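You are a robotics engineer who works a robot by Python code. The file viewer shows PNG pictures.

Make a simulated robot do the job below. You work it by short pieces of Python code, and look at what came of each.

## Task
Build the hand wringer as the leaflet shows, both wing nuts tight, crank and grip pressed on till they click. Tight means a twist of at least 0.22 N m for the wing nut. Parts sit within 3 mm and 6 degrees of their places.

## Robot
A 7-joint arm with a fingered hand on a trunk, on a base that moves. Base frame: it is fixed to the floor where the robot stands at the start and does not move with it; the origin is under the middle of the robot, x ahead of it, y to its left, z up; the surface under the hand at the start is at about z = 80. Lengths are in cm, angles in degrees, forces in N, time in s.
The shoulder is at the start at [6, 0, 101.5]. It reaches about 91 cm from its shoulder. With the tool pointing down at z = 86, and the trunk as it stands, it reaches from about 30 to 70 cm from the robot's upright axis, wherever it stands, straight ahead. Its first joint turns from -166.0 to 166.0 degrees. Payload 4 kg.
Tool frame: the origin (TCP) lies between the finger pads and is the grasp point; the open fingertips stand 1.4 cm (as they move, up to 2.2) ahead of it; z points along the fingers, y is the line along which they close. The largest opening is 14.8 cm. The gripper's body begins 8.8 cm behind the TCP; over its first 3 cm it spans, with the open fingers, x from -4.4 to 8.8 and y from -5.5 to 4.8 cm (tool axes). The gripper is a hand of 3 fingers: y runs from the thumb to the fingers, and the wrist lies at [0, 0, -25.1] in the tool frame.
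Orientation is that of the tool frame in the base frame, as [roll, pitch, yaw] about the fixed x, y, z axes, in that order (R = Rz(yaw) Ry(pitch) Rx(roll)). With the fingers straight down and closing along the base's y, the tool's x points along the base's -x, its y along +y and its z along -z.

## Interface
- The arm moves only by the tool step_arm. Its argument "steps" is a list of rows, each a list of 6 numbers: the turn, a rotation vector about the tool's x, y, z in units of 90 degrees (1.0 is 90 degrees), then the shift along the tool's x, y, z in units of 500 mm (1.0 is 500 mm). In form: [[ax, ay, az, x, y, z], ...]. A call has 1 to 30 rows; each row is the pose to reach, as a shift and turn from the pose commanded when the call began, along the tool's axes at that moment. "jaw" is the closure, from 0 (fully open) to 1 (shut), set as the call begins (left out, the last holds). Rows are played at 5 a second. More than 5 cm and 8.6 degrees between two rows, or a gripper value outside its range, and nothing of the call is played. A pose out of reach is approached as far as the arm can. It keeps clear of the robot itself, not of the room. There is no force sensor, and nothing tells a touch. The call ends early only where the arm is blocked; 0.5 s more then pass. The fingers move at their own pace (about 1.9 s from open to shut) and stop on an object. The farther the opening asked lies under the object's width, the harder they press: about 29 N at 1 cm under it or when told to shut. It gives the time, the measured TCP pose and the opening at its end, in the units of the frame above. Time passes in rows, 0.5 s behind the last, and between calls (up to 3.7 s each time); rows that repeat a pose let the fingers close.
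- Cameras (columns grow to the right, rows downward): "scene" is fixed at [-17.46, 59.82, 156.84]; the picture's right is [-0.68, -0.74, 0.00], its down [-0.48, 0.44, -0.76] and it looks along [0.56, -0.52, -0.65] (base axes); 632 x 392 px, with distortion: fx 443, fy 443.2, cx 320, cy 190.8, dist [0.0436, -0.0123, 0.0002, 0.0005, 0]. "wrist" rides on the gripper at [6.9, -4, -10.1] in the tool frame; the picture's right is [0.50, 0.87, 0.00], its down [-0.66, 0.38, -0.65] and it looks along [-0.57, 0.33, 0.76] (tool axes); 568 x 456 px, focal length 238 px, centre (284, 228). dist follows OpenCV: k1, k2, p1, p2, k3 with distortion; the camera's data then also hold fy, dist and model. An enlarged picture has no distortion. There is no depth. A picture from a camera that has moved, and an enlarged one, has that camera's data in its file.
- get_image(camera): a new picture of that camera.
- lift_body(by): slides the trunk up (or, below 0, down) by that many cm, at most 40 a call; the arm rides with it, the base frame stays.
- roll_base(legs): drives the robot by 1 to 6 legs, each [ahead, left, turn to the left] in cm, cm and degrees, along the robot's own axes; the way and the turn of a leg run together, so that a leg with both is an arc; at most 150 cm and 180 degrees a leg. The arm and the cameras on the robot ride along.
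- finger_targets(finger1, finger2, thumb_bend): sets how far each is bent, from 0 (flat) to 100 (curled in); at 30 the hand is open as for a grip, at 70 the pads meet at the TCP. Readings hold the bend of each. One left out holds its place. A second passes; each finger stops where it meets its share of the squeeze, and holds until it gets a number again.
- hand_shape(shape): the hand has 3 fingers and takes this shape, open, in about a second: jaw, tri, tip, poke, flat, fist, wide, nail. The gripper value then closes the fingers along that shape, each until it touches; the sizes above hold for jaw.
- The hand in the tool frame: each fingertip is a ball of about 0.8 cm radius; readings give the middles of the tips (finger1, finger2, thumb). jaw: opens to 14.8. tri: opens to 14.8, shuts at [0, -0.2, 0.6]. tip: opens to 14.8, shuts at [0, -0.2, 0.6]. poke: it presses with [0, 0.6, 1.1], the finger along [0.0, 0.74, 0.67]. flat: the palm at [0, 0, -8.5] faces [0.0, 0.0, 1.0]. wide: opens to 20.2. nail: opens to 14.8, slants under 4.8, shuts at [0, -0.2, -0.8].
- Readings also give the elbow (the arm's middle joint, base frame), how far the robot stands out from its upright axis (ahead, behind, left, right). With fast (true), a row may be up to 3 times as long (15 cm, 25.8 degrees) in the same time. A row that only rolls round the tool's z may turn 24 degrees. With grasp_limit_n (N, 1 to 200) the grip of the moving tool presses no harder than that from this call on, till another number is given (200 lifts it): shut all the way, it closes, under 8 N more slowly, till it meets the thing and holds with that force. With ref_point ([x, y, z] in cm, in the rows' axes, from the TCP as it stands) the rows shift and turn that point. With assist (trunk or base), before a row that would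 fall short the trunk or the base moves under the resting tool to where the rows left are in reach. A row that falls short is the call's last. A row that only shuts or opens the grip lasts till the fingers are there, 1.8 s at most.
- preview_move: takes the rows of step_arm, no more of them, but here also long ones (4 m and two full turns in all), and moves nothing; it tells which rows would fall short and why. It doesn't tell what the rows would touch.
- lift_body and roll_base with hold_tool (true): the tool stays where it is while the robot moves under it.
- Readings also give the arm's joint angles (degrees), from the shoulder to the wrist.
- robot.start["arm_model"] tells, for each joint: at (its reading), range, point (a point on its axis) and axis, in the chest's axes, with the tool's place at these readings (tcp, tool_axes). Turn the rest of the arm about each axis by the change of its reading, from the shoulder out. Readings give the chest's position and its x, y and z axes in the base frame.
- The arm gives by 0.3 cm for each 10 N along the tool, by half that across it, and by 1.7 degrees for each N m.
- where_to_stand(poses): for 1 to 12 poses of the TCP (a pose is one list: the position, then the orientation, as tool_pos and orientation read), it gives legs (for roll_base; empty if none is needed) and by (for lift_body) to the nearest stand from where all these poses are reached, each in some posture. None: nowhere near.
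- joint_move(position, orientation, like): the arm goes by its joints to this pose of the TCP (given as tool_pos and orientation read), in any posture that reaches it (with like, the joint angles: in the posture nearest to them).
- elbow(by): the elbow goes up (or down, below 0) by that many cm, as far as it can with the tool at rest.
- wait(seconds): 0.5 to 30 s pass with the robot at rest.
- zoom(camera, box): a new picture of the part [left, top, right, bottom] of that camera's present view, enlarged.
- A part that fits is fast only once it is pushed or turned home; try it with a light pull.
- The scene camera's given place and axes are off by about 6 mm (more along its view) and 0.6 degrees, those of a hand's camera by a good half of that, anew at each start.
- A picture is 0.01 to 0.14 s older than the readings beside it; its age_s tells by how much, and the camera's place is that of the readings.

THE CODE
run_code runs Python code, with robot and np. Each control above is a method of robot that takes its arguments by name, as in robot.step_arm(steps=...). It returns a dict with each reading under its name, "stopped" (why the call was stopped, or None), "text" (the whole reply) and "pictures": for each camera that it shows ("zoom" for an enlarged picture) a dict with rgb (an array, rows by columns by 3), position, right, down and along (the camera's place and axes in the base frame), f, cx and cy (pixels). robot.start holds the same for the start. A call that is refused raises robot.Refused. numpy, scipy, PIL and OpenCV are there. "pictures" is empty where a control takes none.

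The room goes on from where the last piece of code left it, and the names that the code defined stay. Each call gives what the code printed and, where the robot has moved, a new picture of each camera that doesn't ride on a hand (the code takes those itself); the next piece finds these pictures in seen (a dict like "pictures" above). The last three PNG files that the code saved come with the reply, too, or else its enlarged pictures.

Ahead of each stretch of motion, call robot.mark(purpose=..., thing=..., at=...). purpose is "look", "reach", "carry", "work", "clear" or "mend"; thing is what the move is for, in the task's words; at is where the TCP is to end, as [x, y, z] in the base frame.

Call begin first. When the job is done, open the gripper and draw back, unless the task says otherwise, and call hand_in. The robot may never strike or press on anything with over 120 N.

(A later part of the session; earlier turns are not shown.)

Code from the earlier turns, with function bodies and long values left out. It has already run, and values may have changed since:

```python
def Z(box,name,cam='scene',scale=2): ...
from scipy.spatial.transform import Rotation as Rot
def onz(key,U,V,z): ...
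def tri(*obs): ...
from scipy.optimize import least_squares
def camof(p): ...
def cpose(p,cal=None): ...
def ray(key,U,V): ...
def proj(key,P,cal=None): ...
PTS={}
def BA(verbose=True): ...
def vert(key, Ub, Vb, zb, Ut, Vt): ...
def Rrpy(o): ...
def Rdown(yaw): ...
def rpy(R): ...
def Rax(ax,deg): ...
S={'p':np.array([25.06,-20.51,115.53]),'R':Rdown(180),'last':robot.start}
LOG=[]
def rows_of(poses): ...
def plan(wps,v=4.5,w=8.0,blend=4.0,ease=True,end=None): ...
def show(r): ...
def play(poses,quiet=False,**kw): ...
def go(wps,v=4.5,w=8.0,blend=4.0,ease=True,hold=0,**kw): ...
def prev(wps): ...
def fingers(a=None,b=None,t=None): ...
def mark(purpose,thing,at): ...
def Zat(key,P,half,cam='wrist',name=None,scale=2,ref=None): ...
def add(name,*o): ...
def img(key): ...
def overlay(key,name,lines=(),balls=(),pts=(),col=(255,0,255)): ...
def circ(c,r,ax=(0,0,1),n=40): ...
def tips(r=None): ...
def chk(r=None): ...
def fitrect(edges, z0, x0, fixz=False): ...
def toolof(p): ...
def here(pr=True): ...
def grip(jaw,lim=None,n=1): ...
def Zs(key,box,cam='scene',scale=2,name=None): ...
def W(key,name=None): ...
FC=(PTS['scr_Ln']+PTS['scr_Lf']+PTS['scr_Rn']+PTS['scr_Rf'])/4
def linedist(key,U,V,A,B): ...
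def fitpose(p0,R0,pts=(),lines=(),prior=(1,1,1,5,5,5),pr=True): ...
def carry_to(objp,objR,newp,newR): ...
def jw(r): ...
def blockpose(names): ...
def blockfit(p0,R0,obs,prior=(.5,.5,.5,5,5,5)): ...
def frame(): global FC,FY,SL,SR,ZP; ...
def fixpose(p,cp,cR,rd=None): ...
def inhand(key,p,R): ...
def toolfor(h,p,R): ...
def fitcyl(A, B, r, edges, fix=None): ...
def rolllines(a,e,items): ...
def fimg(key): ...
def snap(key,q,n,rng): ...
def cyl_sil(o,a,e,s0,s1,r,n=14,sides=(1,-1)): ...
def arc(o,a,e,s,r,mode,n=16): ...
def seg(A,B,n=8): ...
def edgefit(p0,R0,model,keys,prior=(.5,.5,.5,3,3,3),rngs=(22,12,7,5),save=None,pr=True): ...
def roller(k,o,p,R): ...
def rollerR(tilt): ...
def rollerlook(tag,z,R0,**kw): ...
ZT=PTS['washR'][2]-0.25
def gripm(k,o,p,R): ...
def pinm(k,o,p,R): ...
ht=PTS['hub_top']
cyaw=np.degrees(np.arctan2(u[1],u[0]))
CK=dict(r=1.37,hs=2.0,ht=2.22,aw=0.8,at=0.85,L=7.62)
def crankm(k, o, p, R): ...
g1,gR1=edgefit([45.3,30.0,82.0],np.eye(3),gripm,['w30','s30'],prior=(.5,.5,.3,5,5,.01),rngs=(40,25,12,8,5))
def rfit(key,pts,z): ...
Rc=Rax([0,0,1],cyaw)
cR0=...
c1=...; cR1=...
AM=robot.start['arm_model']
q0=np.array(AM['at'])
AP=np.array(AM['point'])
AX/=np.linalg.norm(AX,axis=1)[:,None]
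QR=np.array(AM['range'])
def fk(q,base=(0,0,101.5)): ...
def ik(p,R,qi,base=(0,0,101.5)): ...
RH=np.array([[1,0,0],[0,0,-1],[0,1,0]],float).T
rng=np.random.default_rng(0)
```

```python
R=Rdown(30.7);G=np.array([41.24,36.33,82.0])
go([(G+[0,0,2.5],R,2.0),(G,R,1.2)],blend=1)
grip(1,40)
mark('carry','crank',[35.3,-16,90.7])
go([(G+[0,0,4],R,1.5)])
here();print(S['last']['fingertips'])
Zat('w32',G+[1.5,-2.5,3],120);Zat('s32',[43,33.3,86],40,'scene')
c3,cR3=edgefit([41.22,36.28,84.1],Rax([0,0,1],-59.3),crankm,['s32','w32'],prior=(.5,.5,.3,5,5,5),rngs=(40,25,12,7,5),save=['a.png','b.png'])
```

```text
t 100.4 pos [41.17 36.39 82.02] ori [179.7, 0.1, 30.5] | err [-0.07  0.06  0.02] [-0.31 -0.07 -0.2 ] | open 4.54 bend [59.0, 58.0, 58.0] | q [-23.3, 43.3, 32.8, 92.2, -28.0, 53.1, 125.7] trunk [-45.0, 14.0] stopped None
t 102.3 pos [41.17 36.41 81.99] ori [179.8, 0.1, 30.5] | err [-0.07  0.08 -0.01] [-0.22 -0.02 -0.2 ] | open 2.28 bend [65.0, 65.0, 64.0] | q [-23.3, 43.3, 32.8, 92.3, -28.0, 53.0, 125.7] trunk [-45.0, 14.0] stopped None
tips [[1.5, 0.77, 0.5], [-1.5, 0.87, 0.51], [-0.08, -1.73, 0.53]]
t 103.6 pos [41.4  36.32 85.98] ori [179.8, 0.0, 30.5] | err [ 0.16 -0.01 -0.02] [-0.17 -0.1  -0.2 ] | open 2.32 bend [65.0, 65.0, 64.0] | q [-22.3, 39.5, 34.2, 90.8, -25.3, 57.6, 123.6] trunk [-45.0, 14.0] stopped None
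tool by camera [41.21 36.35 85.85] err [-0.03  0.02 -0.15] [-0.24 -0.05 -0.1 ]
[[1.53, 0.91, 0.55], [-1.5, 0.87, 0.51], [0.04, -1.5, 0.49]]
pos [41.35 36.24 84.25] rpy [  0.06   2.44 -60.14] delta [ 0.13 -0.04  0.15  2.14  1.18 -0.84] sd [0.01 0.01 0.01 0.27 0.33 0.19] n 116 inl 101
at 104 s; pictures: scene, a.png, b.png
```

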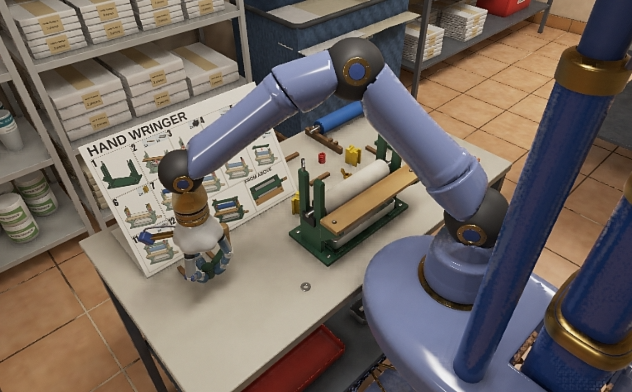

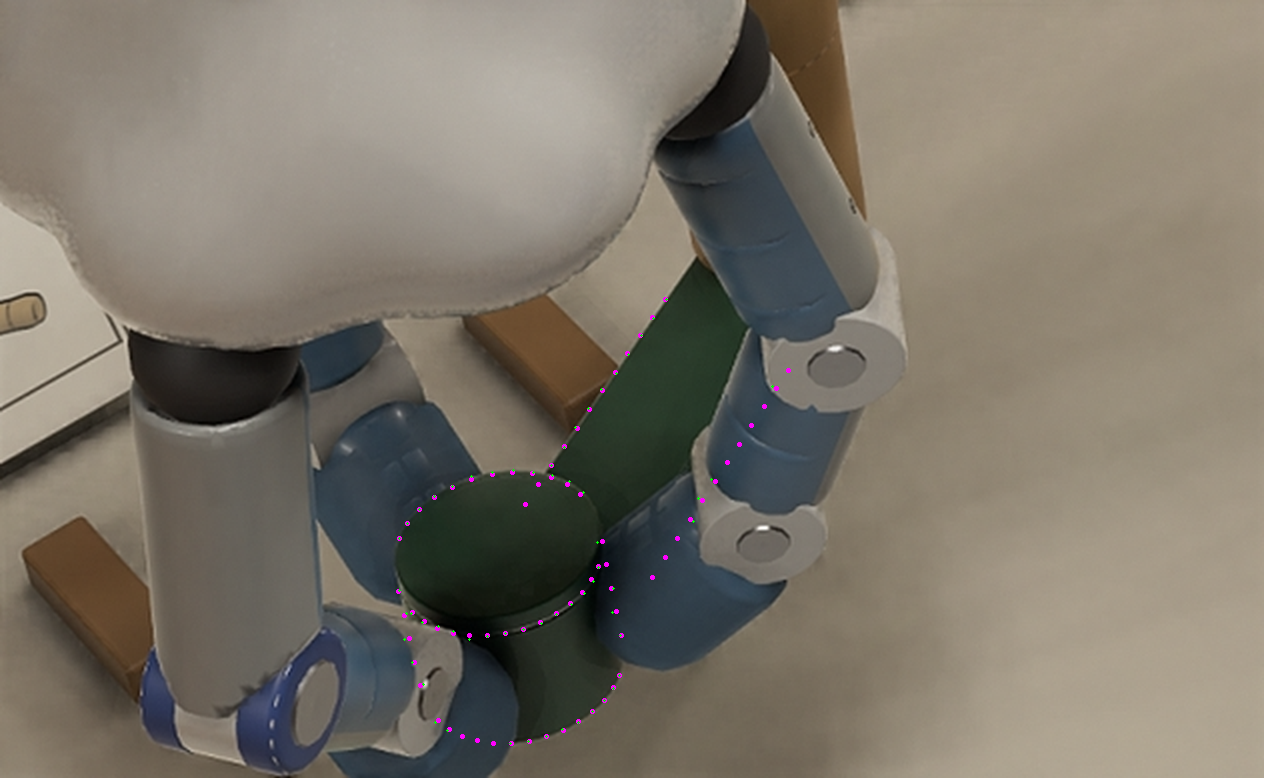

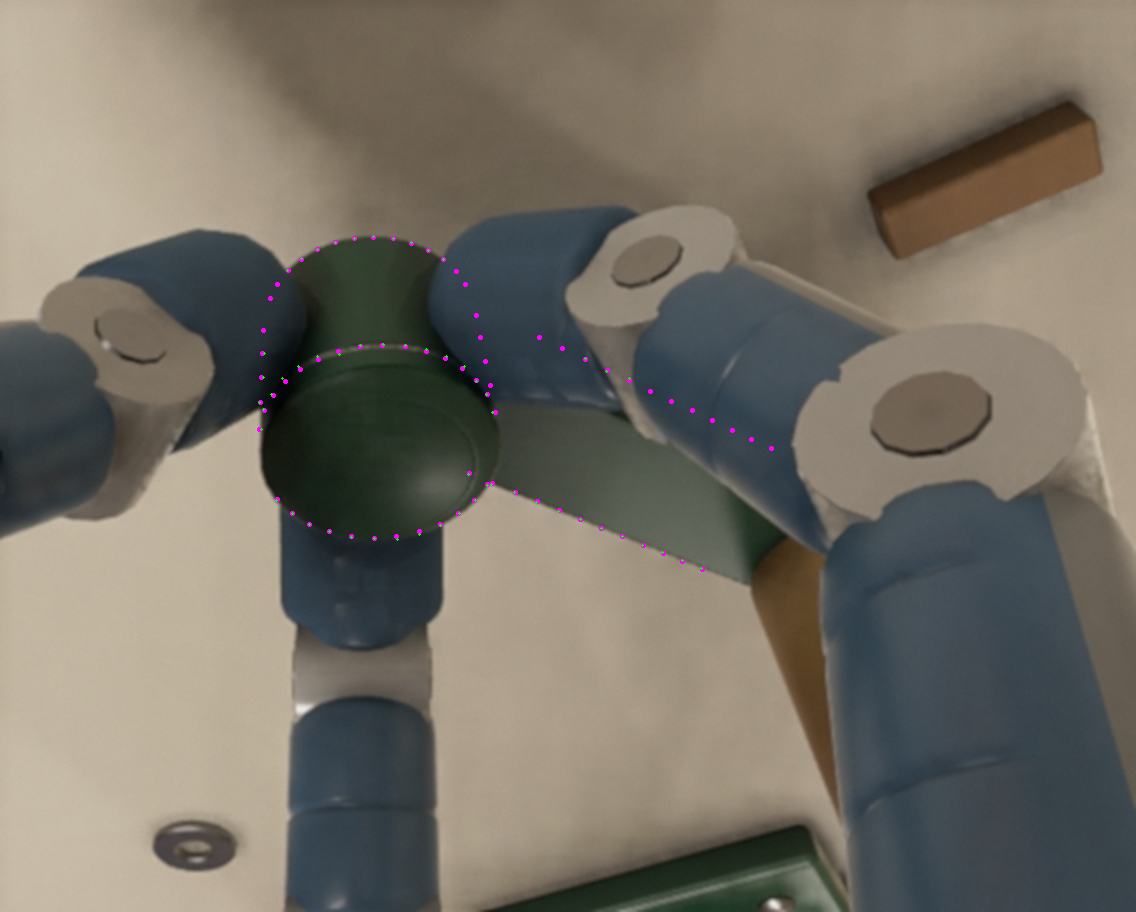

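```python
def boxes():
    x,y=FC[0],FC[1];B={}
    for n,yy,sx in (('L',y+12.5,2.3),('R',y-12.5,-2.3)):
        B['cheek'+n]=([x-3.4,yy-0.6,80],[x+3.4,yy+0.6,101.05]);B['stud'+n]=([x+sx-.4,yy-.4,101],[x+sx+.4,yy+.4,104.05])
    B['board']=([26.1,y-14.2,91.8],[31.2,y+14.2,93.3]);B['roller']=([x-2.4,y-10.6,88.3],[x+2.4,y+10.6,93.1]);B['shaft']=([x-.6,y-16.6,90.1],[x+.6,y-12,91.3])
    B['table']=([20,-50,70],[74,52,80.03]);B['yellowR']=([49.5,-19,80],[54,-15.5,84.7]);B['yellowL']=([44.5,4.8,80],[48.7,9.4,84.7])
    B['oranges']=([25.5,-44.5,80],[39.5,-37.5,83.7]);B['spring2']=([26.8,-24.9,80],[28.7,-23,82.7]);B['blue']=([66.3,-45,80],[71.2,-16,85.3])
    return B
def handspheres(r=2.0):
    s=[((0,0,-z),4.8) for z in (13.2,)]+[((3.0*np.cos(a),3.0*np.sin(a),-10.3),1.9) for a in np.radians(np.arange(0,360,30))]+[((0,0,-17),3.6),((0,0,-21),3.5),((0,0,-25.1),3.6),((7.6,-4.4,-11.2),2.0)]
    rr=r if np.ndim(r) else [r]*3
    for a,q in zip(np.radians([30,150,270]),rr):
        for rad,z in ((q,0.6),(q*0.6+2.0,-1.3),(q*0.45+3.2,-4.2),(q*0.2+3.3,-6.5)): s.append(((rad*np.cos(a),rad*np.sin(a),z),1.05 if z<0 else 0.85))
    return s
def clearance(poses,r=2.0,extra=(),skip=()):
    sp=handspheres(r)+list(extra);C=np.array([a for a,b in sp],float);rad=np.array([b for a,b in sp]);out={}
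    for i,(p,R) in enumerate(poses):
        P=p+C@R.T
        for n,(lo,hi) in boxes().items():
            if n in skip: continue
            d=(np.linalg.norm(np.maximum(np.maximum(lo-P,P-hi),0),axis=1)-rad).min()
            if d<out.get(n,(99,))[0]: out[n]=(round(float(d),1),i)
        u=np.clip(((P[:,0]-52.6)*0.474+(P[:,2]-80)*0.881),0,30.2);Q=np.stack([52.6+0.474*u,np.clip(P[:,1],3.3,45.4),80+0.881*u],1);d=(np.linalg.norm(P-Q,axis=1)-rad).min()
        if d<out.get('leaflet',(99,))[0]: out['leaflet']=(round(float(d),1),i)
    print({k:v for k,v in out.items() if v[0]<4},len(poses))
H=inhand('w32',c3,cR3);print(H[0],rpy(H[1]))
CRK=np.array([[0,0,-1],[1,0,0],[0,-1,0]],float).T;print(np.linalg.det(CRK))
SH=np.array([FC[0],FC[1]-16.65,90.68])
pH,RHh=toolfor(H,SH+[0,-0.9,0],CRK);print(pH,rpy(RHh))
wp=[([43.5,31,94],Rdown(28)),([46,10,98],Rax([1,0,0],10)@Rdown(15)),([45.5,-14,99],Rax([1,0,0],45)@Rdown(0)),([39,-21,95],Rax([1,0,0],80)@Rdown(0)),(pH+[0,-1,0],RHh,2.5),(pH,RHh,1.0)]
ps=plan(wp,blend=4)
clearance(ps,1.8,extra=[((0,0,1),1.5),((0,4,1.5),1),((0,7.6,1),1.3),((0,7.6,-2),1.3),((0,7.6,-4),1.3)])
r=robot.preview_move(steps=rows_of(ps[::2]+[ps[-1]]));print(r['text'])
```

```text
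[0.02 0.11 1.69] [-179.91   -2.63   90.71]
1.0
[ 35.29 -18.63  90.86] [-92.63  -0.71   0.12]
{'cheekL': (2.9, 5), 'studL': (3.4, 5), 'cheekR': (2.9, 10), 'shaft': (0.1, 20), 'table': (1.9, 20)} 21
every row is in reach
fingertips at the last pose, as now bent (base frame): [[36.8, -18.2, 89.9], [33.8, -18.2, 89.9], [35.3, -18.2, 92.3]]
at 104 s; pictures: scene
```

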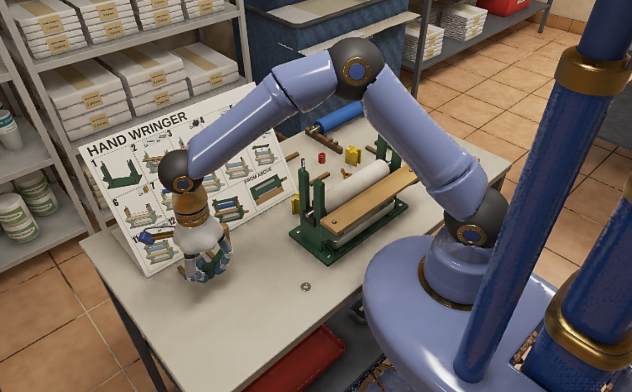

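```python
wp=wp[:4]+[(pH+[0,-2.2,0.3],RHh,2.2),(pH+[0,-1.2,0],RHh,1.0)]
go(wp,v=4.0,w=7,blend=4)
here();print(S['last']['fingertips'],S['last']['elbow'])
W('w33f','c.png');Zat('w33',SH+[0,-1,0],100);Zat('s33',SH+[0,-3,-2],35,'scene','b.png')
c4,cR4=edgefit(SH+[0,-2.1,0],CRK,crankm,['w33'],prior=(.5,.5,.5,5,5,5),rngs=(40,25,12,7,5),save=['a.png'])
```

```text
t 108.7 pos [ 35.33 -19.88  90.9 ] ori [-92.4, -0.8, 0.2] | err [ 0.04 -0.05  0.04] [ 0.23 -0.09  0.08] | open 0.0 bend [71.0, 77.0, 85.0] | q [73.0, 63.1, 25.0, 82.3, 27.2, 110.5, 35.3] trunk [-45.0, 14.0] stopped None
tool by camera [ 35.04 -19.85  90.86] err [-0.25 -0.02 -0.  ] [ 0.15 -0.17  0.22]
[[1.15, -1.14, 0.52], [1.21, 0.52, -0.06], [0.01, 0.1, 0.4]] [16.62, -29.95, 113.78]
pos [ 34.69 -17.34  90.27] rpy [-167.4    86.58  114.51] delta [-0.62  0.81 -0.41  3.25  1.09 11.9 ] sd [0.05 0.08 0.03 0.62 0.47 0.57] n 37 inl 34
at 110 s; pictures: scene, c.png, b.png, a.png
```

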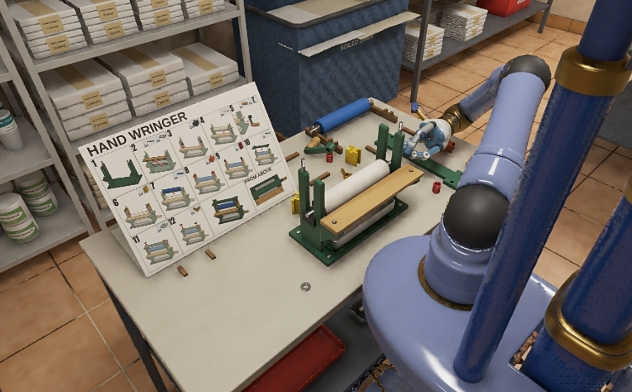

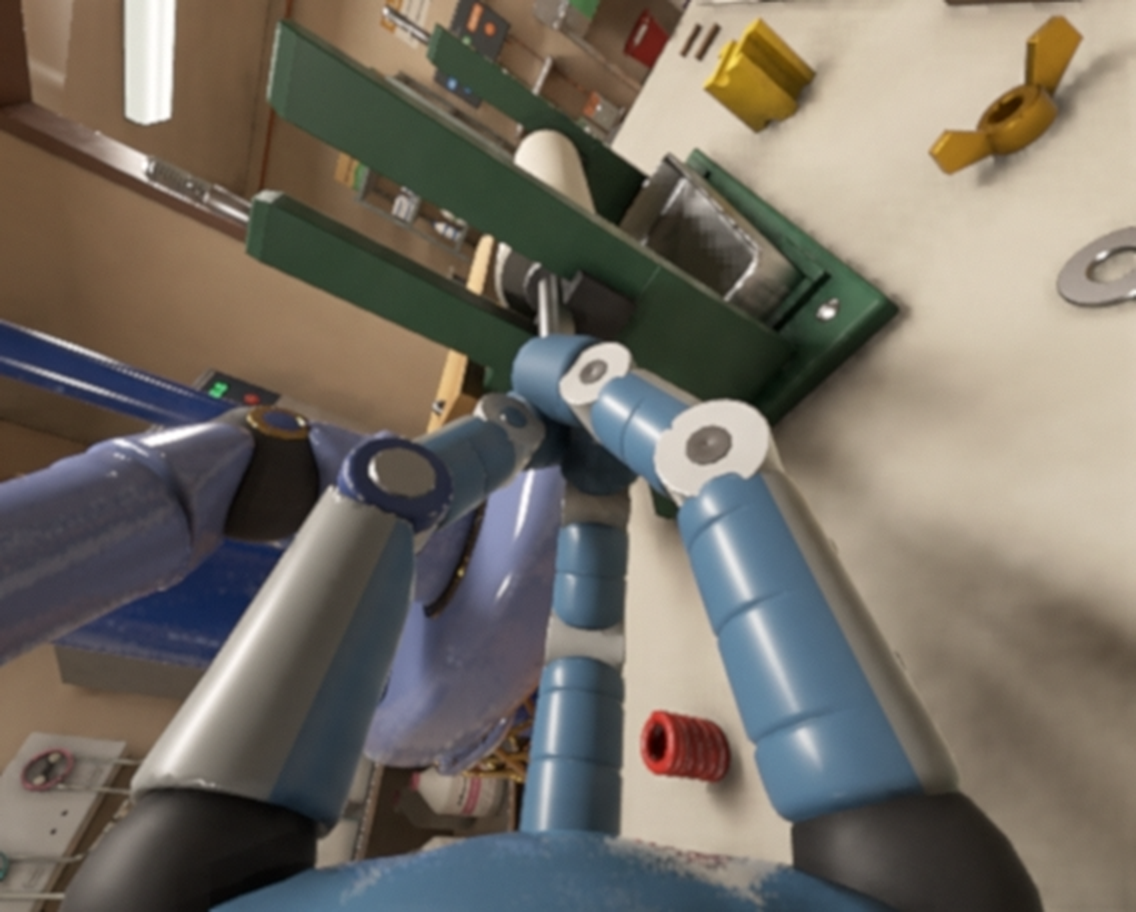

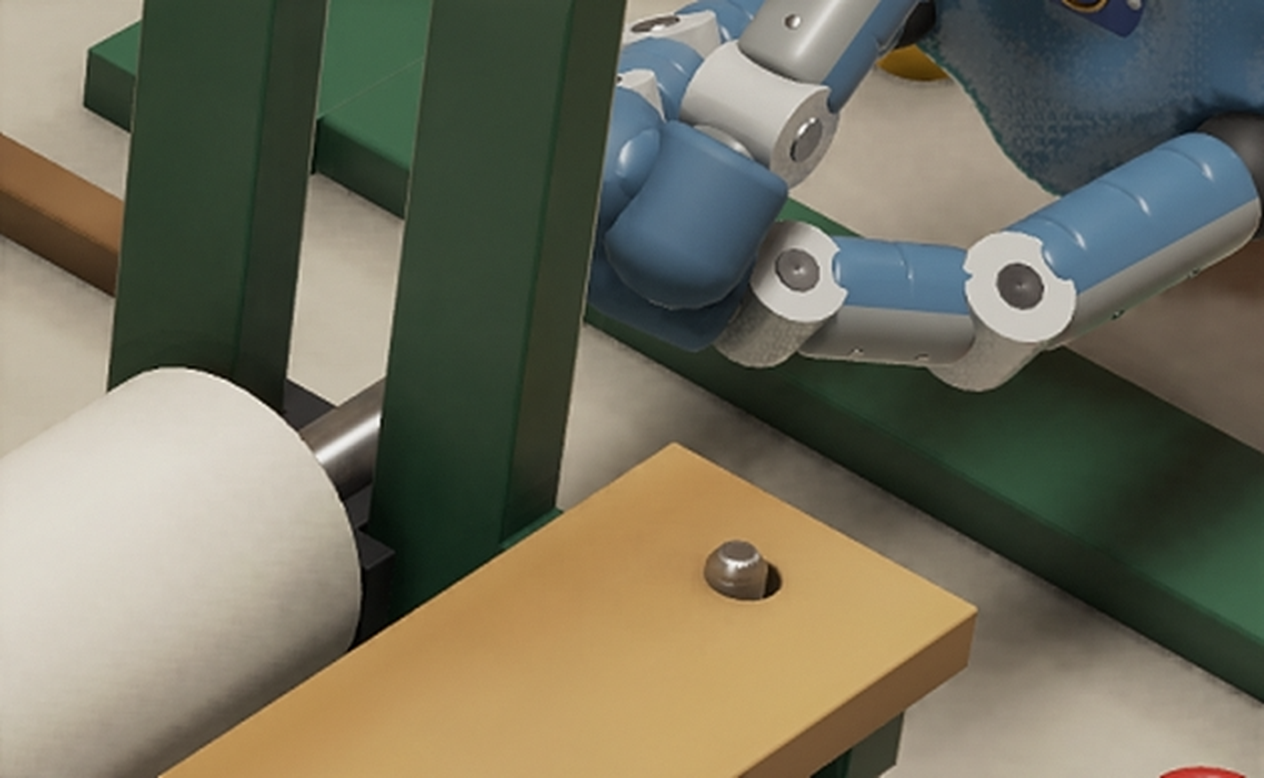

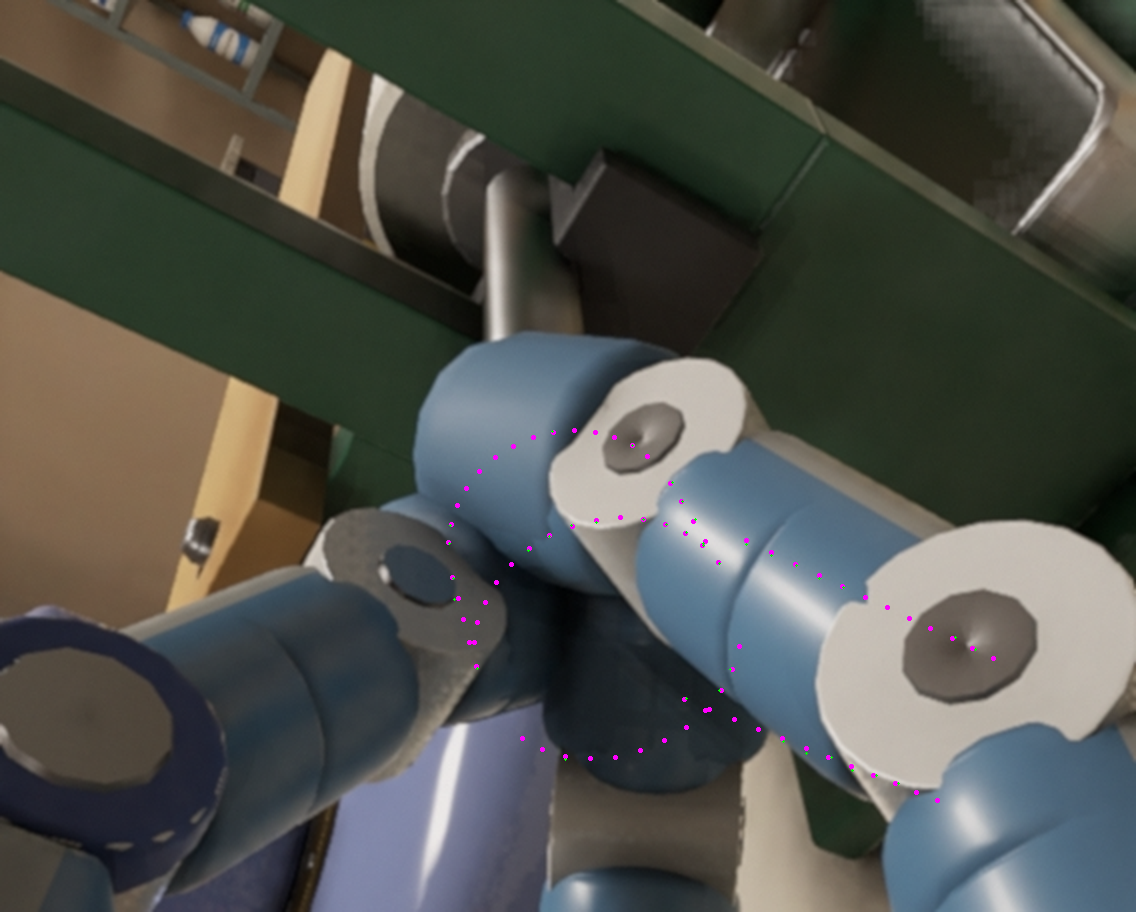

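```python
Zs('s34a',[285,120,365,175],'scene',2,'a.png');Zs('s34b',[270,90,430,200],'scene',2,'b.png');Zs('s34c',[280,150,440,270],'scene',2,'c.png')
for l in LOG[-3:]: print(l[2]['text'])
```

```text
clock: 102.3
tool_pos: [41.17, 36.41, 81.99]
orientation: [179.8, 0.1, 30.5]
opening: 2.28
shape: wide
bend: [65.0, 65.0, 64.0]
fingertips: [[1.5, 0.77, 0.5], [-1.5, 0.87, 0.51], [-0.08, -1.73, 0.53]]
joint angles: [-23.3, 43.3, 32.8, 92.3, -28.0, 53.0, 125.7]
elbow: [28.33, 11.93, 123.92]
joints allow a turn about the tool's z of: [110.0, -320.0]
trunk travel left (down, up): [-45.0, 14.0]
robot x, y, heading: [0.01, -0.06, -0.1]
stands out: [47.5, 28.5, 46.1, 26.1]
chest position: [-0.06, -0.05, 101.55]
chest axes: [[1.0, 0.0, -0.0001], [0.0, 1.0, -0.0002], [0.0001, 0.0002, 1.0]]
clock: 103.6
tool_pos: [41.4, 36.32, 85.98]
orientation: [179.8, 0.0, 30.5]
opening: 2.32
shape: wide
bend: [65.0, 65.0, 64.0]
fingertips: [[1.53, 0.91, 0.55], [-1.5, 0.87, 0.51], [0.04, -1.5, 0.49]]
joint angles: [-22.3, 39.5, 34.2, 90.8, -25.3, 57.6, 123.6]
elbow: [27.16, 10.84, 125.44]
joints allow a turn about the tool's z of: [110.0, -320.0]
trunk travel left (down, up): [-45.0, 14.0]
robot x, y, heading: [0.01, -0.06, -0.1]
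stands out: [47.5, 28.5, 46.0, 26.1]
chest position: [-0.06, -0.05, 101.55]
chest axes: [[1.0, 0.0, -0.0001], [0.0, 1.0, -0.0002], [0.0001, 0.0002, 1.0]]
clock: 108.7
tool_pos: [35.33, -19.88, 90.9]
orientation: [-92.4, -0.8, 0.2]
opening: 0.0
shape: wide
bend: [71.0, 77.0, 85.0]
fingertips: [[1.15, -1.14, 0.52], [1.21, 0.52, -0.06], [0.01, 0.1, 0.4]]
joint angles: [73.0, 63.1, 25.0, 82.3, 27.2, 110.5, 35.3]
elbow: [16.62, -29.95, 113.78]
joints allow a turn about the tool's z of: [140.0, -270.0]
trunk travel left (down, up): [-45.0, 14.0]
robot x, y, heading: [0.01, -0.06, -0.1]
stands out: [44.7, 28.5, 32.2, 49.4]
chest position: [-0.06, -0.07, 101.52]
chest axes: [[1.0, 0.0, -0.0001], [0.0, 1.0, 0.0], [0.0001, 0.0, 1.0]]
at 114 s; pictures: a.png, b.png, c.png
```

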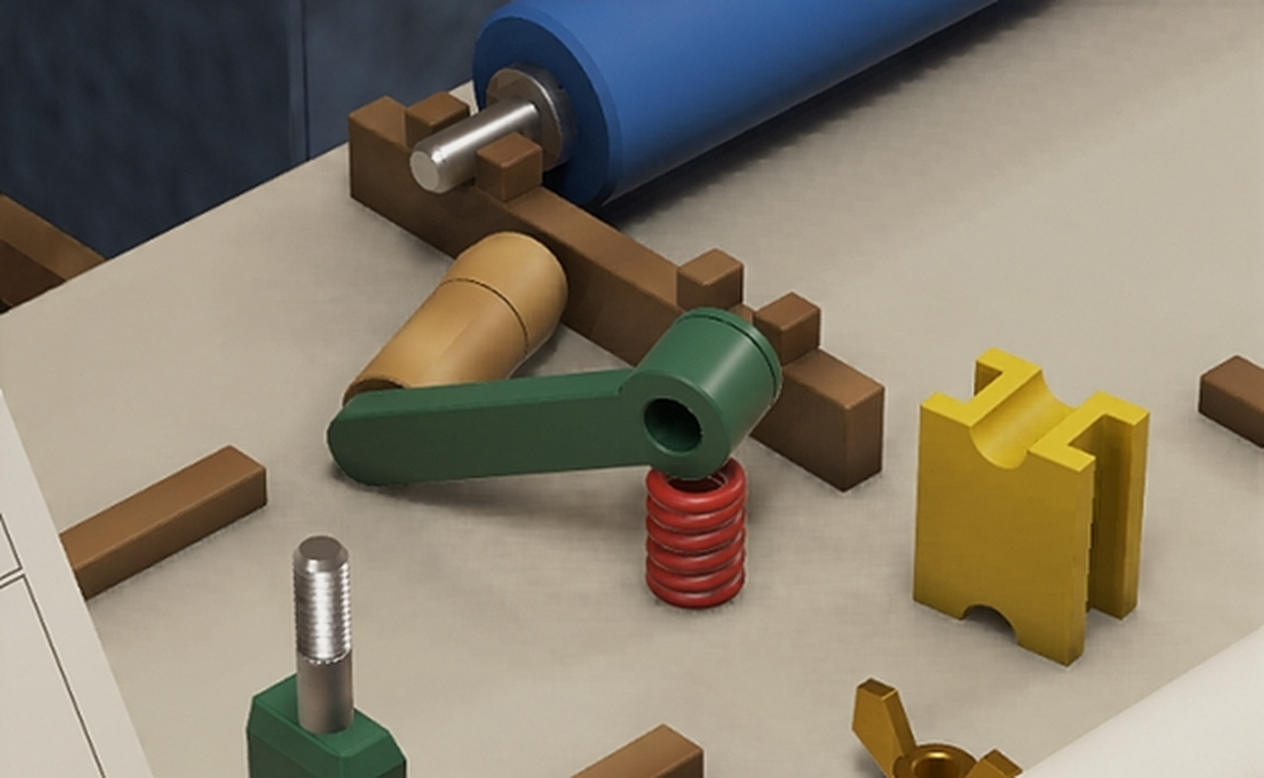

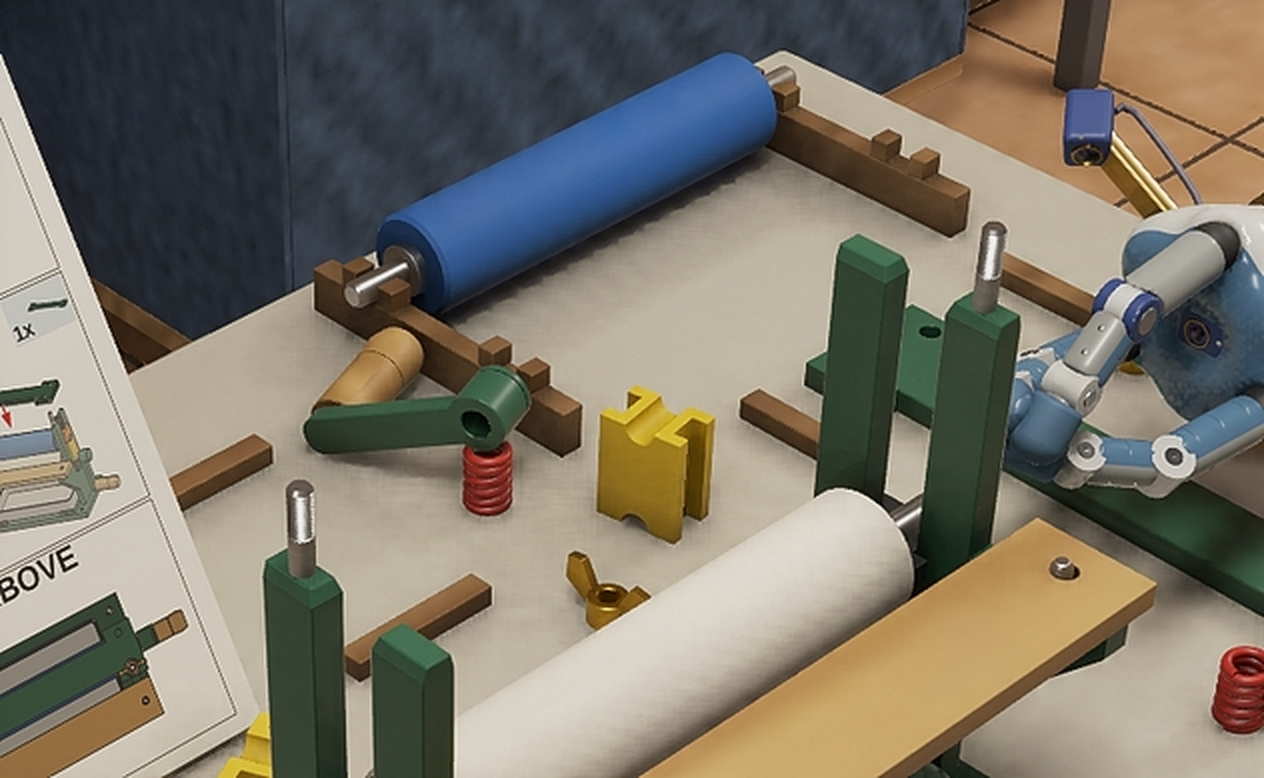

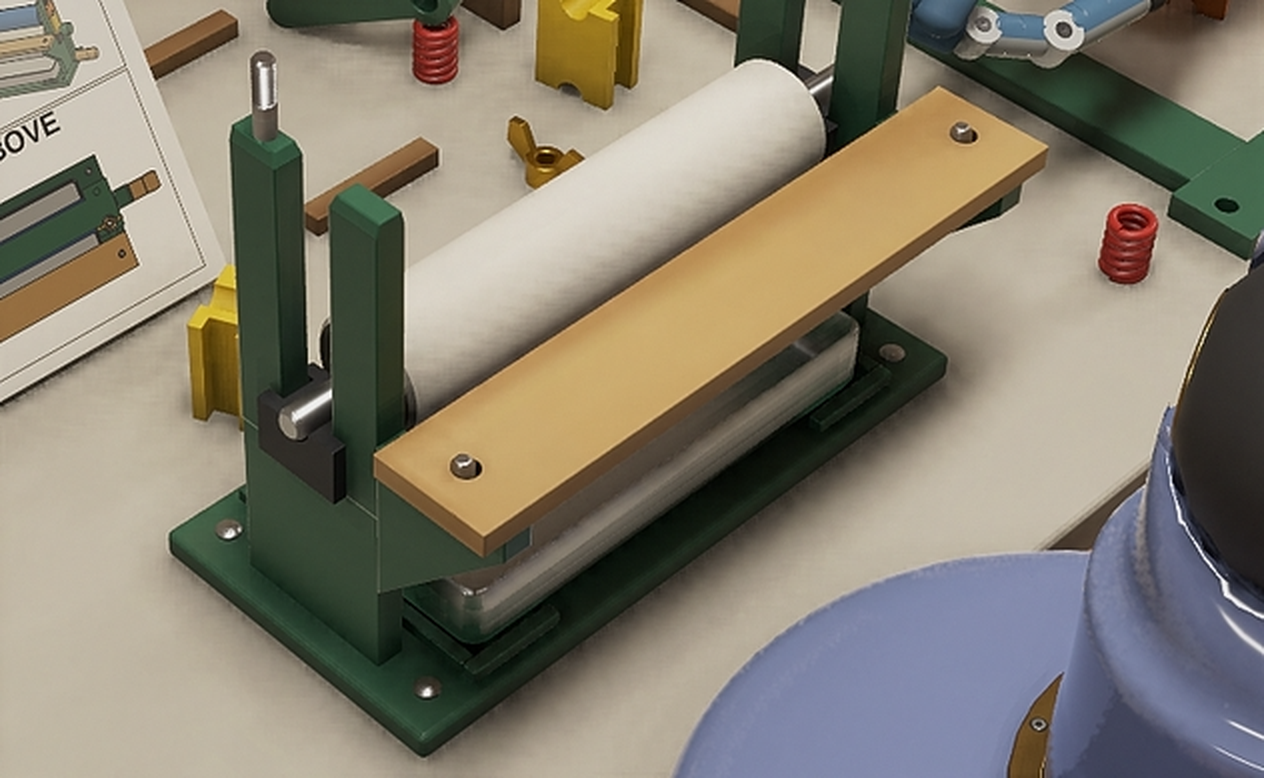

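```python
def crank2(k,o,p,R,hub=True):
    # crank with grip, any view
    e=R[:,2];X=lambda *v:p+R@np.array(v,float);r=CK['r'];g=X(CK['L'],0,1.0)
    under=(o-p)@e<0
    m=cyl_sil(o,p,e,1.0,2.2,r,5)
    if under:
        m+=arc(o,p,e,0,0.65,'all',14)+arc(o,p,e,2.35,r-0.02,'near',10)+[(X(r*np.cos(t),r*np.sin(t),0),R@np.array([-np.sin(t),np.cos(t),0])) for t in np.radians(np.linspace(60,300,14))]
    else:
        m+=arc(o,p,e,0.03,r-0.01,'near',14)+arc(o,p,e,CK['hs'],r,'near',10)+arc(o,p,e,CK['ht'],r-0.02,'far',12)
    s=1 if (o-p)@R[:,1]>0 else -1;z0,z1=(CK['at']-.03,.03) if under else (.03,CK['at']-.03)
    m+=seg(X(1.0,s*CK['aw'],z0),X(7.2,s*CK['aw'],z0),12)+seg(X(1.0,-s*CK['aw'],z1),X(7.2,-s*CK['aw'],z1),12)
    m+=cyl_sil(o,g,e,0.3,3.5,1.2,7)+arc(o,g,e,3.66,1.2,'near',8)
    m+=arc(o,g,e,5.85,1.04,'near' if (o-g)@e<5 else 'far',8)
    return m
hole=onz('s34a',673,425,84.0);gend=onz('s34a',512,280,81.3);pend=onz('s34a',357,440,81.25);print(hole,pend,gend,PTS['spr1'])
ez=gend-pend;ez/=np.linalg.norm(ez);ex=pend-hole;print(np.linalg.norm(ex),ex@ez);ex-=ez*(ex@ez);ex/=np.linalg.norm(ex)
R0=np.array([ex,np.cross(ez,ex),ez]).T
c5,cR5=edgefit(hole,R0,crank2,['s34a'],prior=(.2,.2,.1,5,5,5),rngs=(25,12,7,5),save=['a.png'])
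print('pin end',c5+cR5@[7.62,0,0],'grip end',c5+cR5@[7.62,0,7.0],'hub cap',c5+cR5@[0,0,2.4],cR5)
```

```text
[ 56.99 -12.51  84.  ] [ 63.91 -10.13  81.25] [ 66.02 -16.43  81.3 ] [ 57.94 -11.13  82.66]
7.818629098429149 -0.08504649496381662
pos [ 56.97 -12.48  84.01] rpy [87.34 22.61 18.6 ] delta [-0.02  0.03  0.01 -2.58  1.27  1.07] sd [0.08 0.08 0.08 0.21 0.1  0.12] n 98 inl 90
pin end [ 63.64 -10.24  81.08] grip end [ 65.99 -16.83  81.38] hub cap [ 57.78 -14.74  84.11] [[ 0.87  0.35  0.34]
 [ 0.29  0.17 -0.94]
 [-0.38  0.92  0.04]]
at 114 s; pictures: a.png
```

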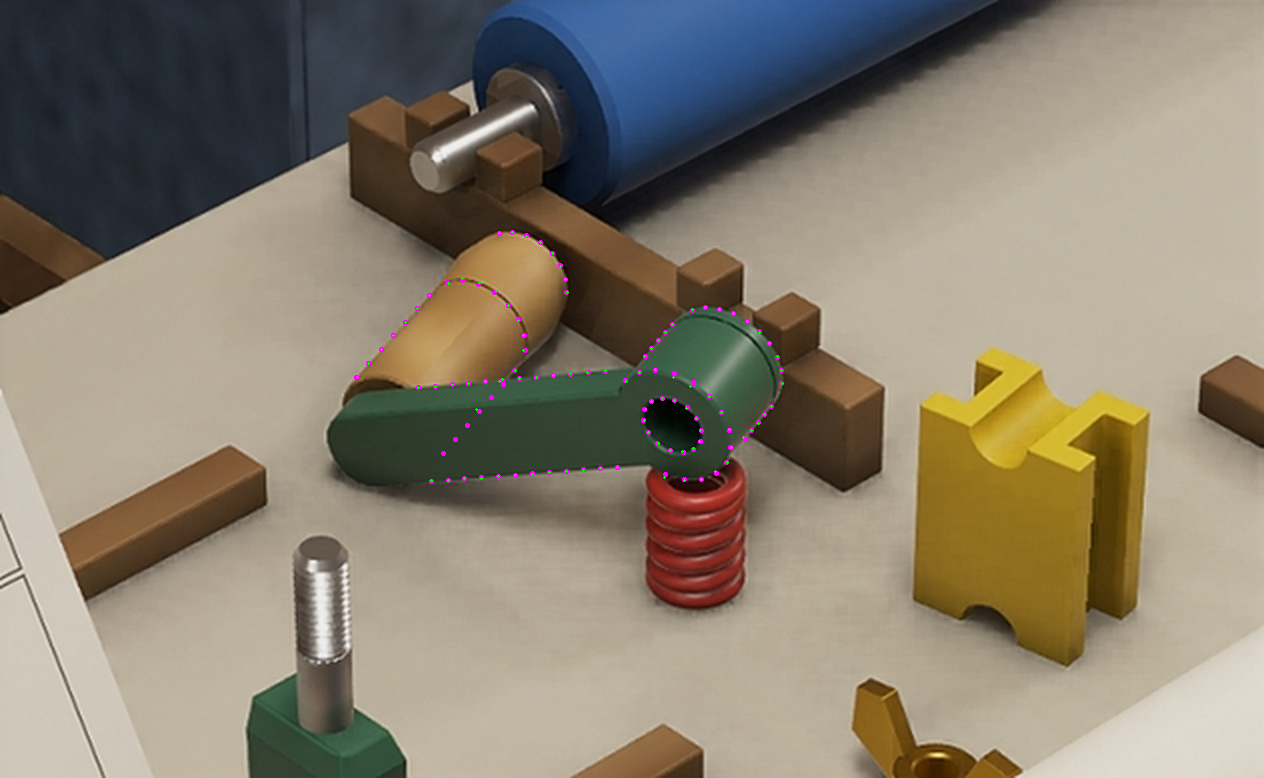

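```python
e=cR5[:,2];gy=np.degrees(np.arctan2(-e[1],-e[0]));R=Rdown(gy)
gm=c5+cR5@[7.62,0,3.2];G=np.array([gm[0],gm[1],81.65])+1.25*R[:,1];print(gy,gm,G)
wp=[([38,-23,99],Rax([1,0,0],60)@Rdown(5)),([55,-17,98],Rax([1,0,0],15)@Rdown(70)),(G+[-0.5,0,8],R)]
ps=plan(wp,blend=4);clearance(ps,3.0)
r=robot.preview_move(steps=rows_of(ps[::2]+[ps[-1],(G,R)]));print(r['text'])
assert 'every row' in r['text']
mark('mend','crank',G)
play(ps,jaw=jw(3.0),grasp_limit_n=18)
fingers(65,65,52.5)
here()
W('w35f','c.png');Zat('w35',c5+cR5@[4.5,0,2.5],110);Zat('s35',c5+cR5@[4,0,2.5],35,'scene')
c5,cR5=edgefit(c5,cR5,crank2,['s34a','w35'],prior=(.3,.3,.3,5,5,5),rngs=(25,12,7,5),save=['a.png','b.png'])
```

```text
109.62581133394426 [ 64.71 -13.25  81.22] [ 65.89 -12.83  81.65]
{'shaft': (3.4, 0), 'blue': (3.1, 19)} 20
every row is in reach
fingertips at the last pose, as now bent (base frame): [[64.6, -12.2, 81.1], [66.1, -11.6, 81.7], [65.9, -12.9, 81.2]]
t 120.6 pos [ 65.5  -12.92  89.62] ori [-179.8, 0.0, 109.6] | err [ 0.11 -0.09 -0.03] [-0.07  0.19 -0.03] | open 4.43 bend [58.0, 58.0, 58.0] | q [26.6, 55.4, 33.9, 52.9, -28.0, 78.4, -19.2] trunk [-45.0, 14.0] stopped None
t 121.5 pos [ 65.5  -12.94  89.64] ori [-179.9, 0.0, 109.6] | err [ 0.11 -0.11 -0.01] [-0.03  0.09 -0.03] | open 3.73 bend [65.0, 65.0, 52.0] | q [26.6, 55.4, 33.9, 53.0, -28.0, 78.3, -19.2] trunk [-45.0, 14.0] stopped None
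tips [[1.49, 0.89, 0.67], [-1.55, 0.91, 0.6], [-0.02, -4.12, 0.6]]
tool by camera [ 65.55 -12.73  89.57] err [ 0.16  0.1  -0.08] [-0.06  0.15  0.06]
pos [ 56.89 -12.43  84.08] rpy [86.92 22.79 17.93] delta [-0.08  0.06  0.07 -0.43  0.05 -0.51] sd [0.01 0.01 0.01 0.21 0.1  0.11] n 173 inl 145
at 122 s; pictures: scene, c.png, a.png, b.png
```

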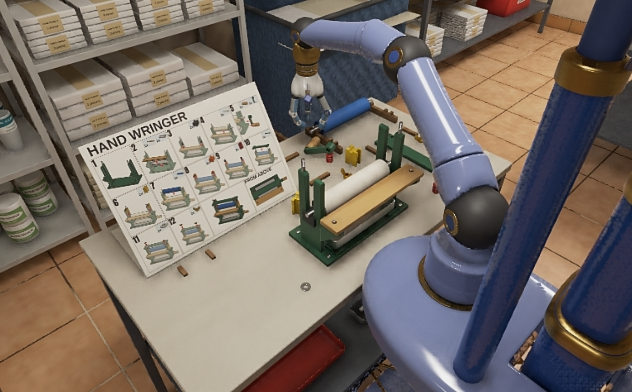

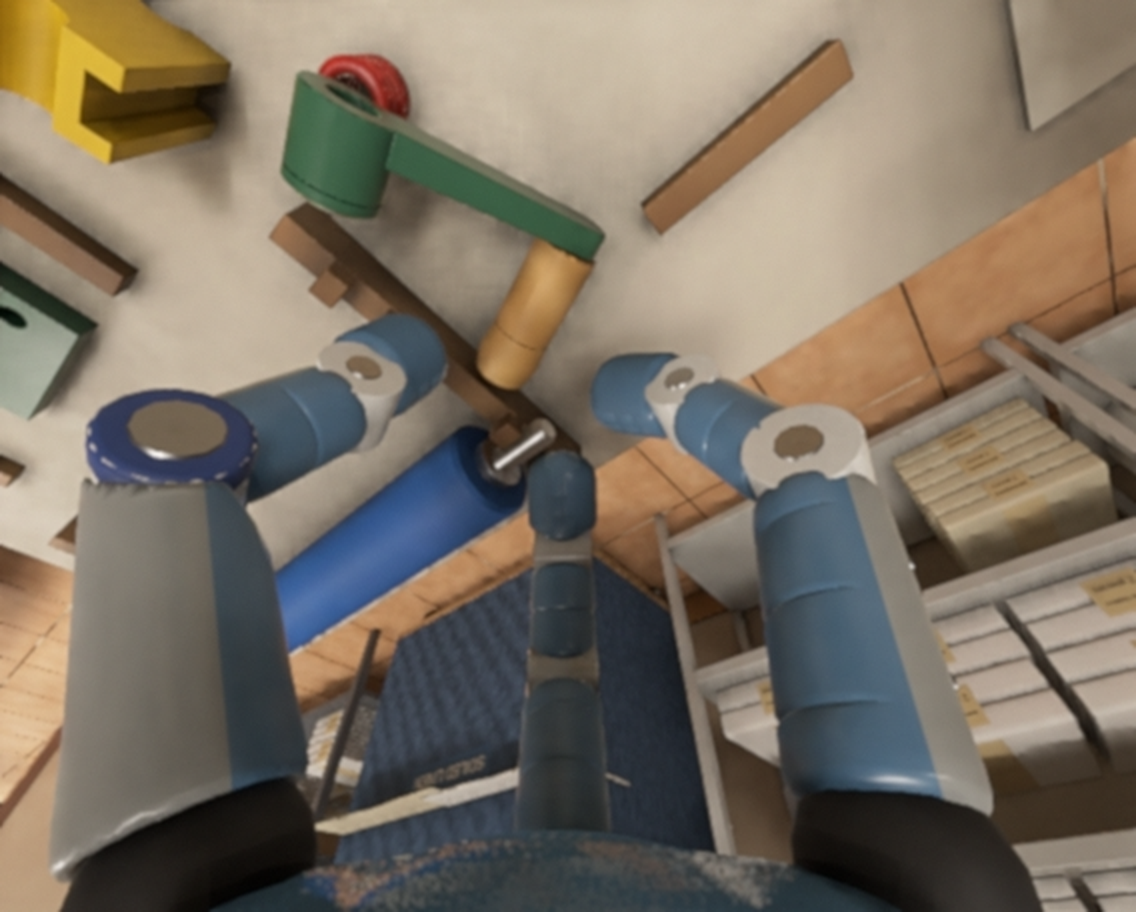

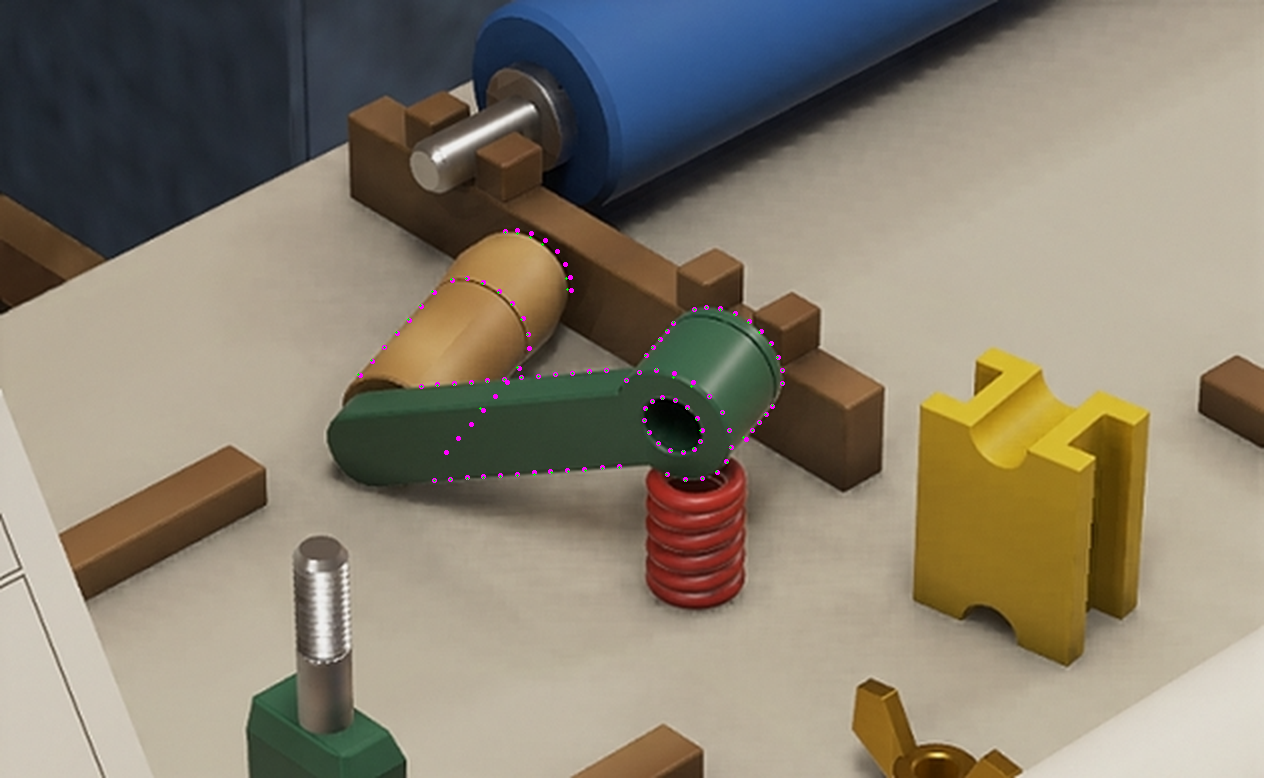

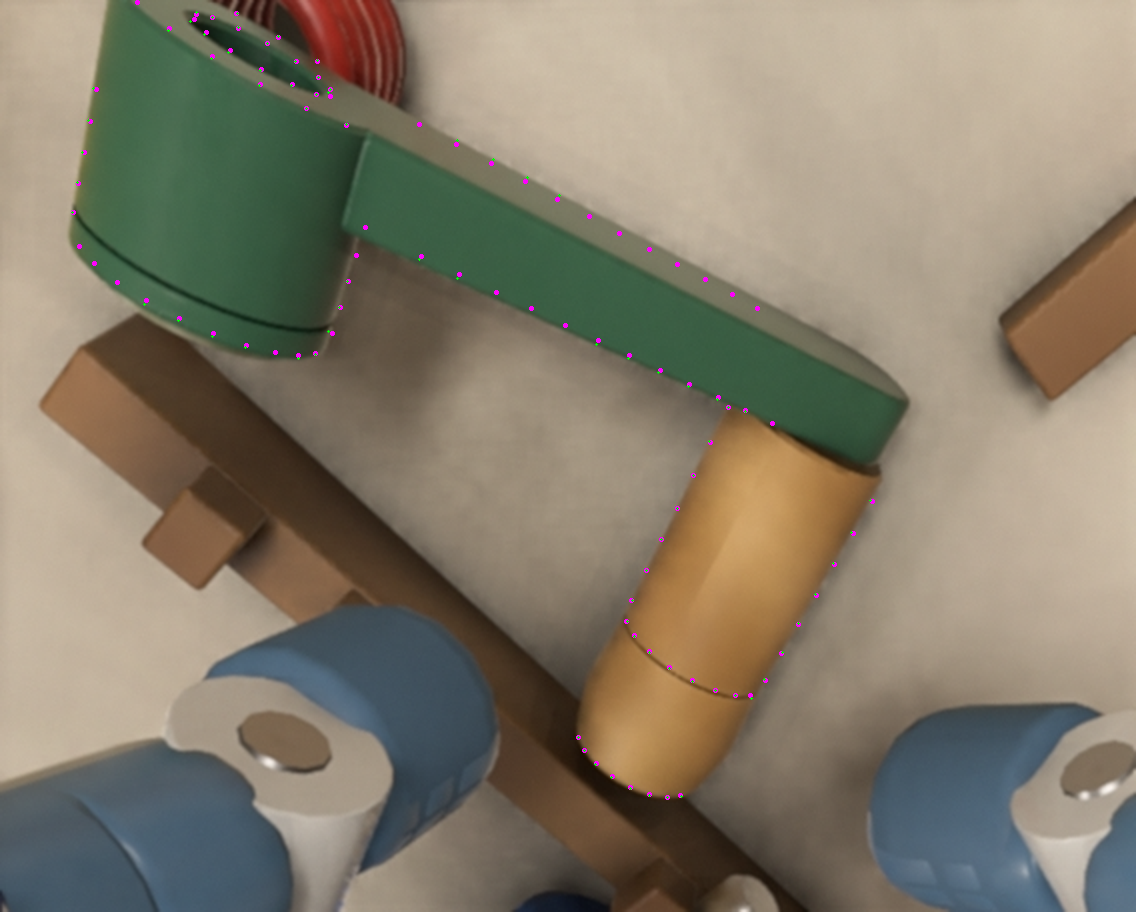

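```python
import inspect
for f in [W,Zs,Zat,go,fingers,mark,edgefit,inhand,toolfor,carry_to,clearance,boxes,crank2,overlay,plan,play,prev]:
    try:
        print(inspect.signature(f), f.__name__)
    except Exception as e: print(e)
print(S['p'],rpy(S['R']),c5,cR5)
W('r0w','a.png')
Zat('r0s',np.array([61,-13,83.]),70,cam='scene',name='b.png')
```

```text
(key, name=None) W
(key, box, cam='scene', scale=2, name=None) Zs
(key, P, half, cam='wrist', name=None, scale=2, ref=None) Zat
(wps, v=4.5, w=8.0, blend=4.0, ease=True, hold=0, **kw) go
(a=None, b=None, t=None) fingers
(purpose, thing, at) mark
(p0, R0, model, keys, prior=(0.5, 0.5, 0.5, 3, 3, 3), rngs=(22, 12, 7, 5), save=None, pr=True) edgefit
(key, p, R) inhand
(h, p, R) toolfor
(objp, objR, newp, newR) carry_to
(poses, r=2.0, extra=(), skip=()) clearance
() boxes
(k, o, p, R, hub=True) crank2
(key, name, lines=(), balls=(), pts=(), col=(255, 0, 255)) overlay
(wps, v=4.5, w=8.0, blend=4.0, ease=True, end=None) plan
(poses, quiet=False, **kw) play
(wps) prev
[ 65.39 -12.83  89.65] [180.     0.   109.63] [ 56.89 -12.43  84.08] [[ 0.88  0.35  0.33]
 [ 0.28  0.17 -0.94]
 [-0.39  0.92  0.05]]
at 122 s; pictures: a.png, b.png
```

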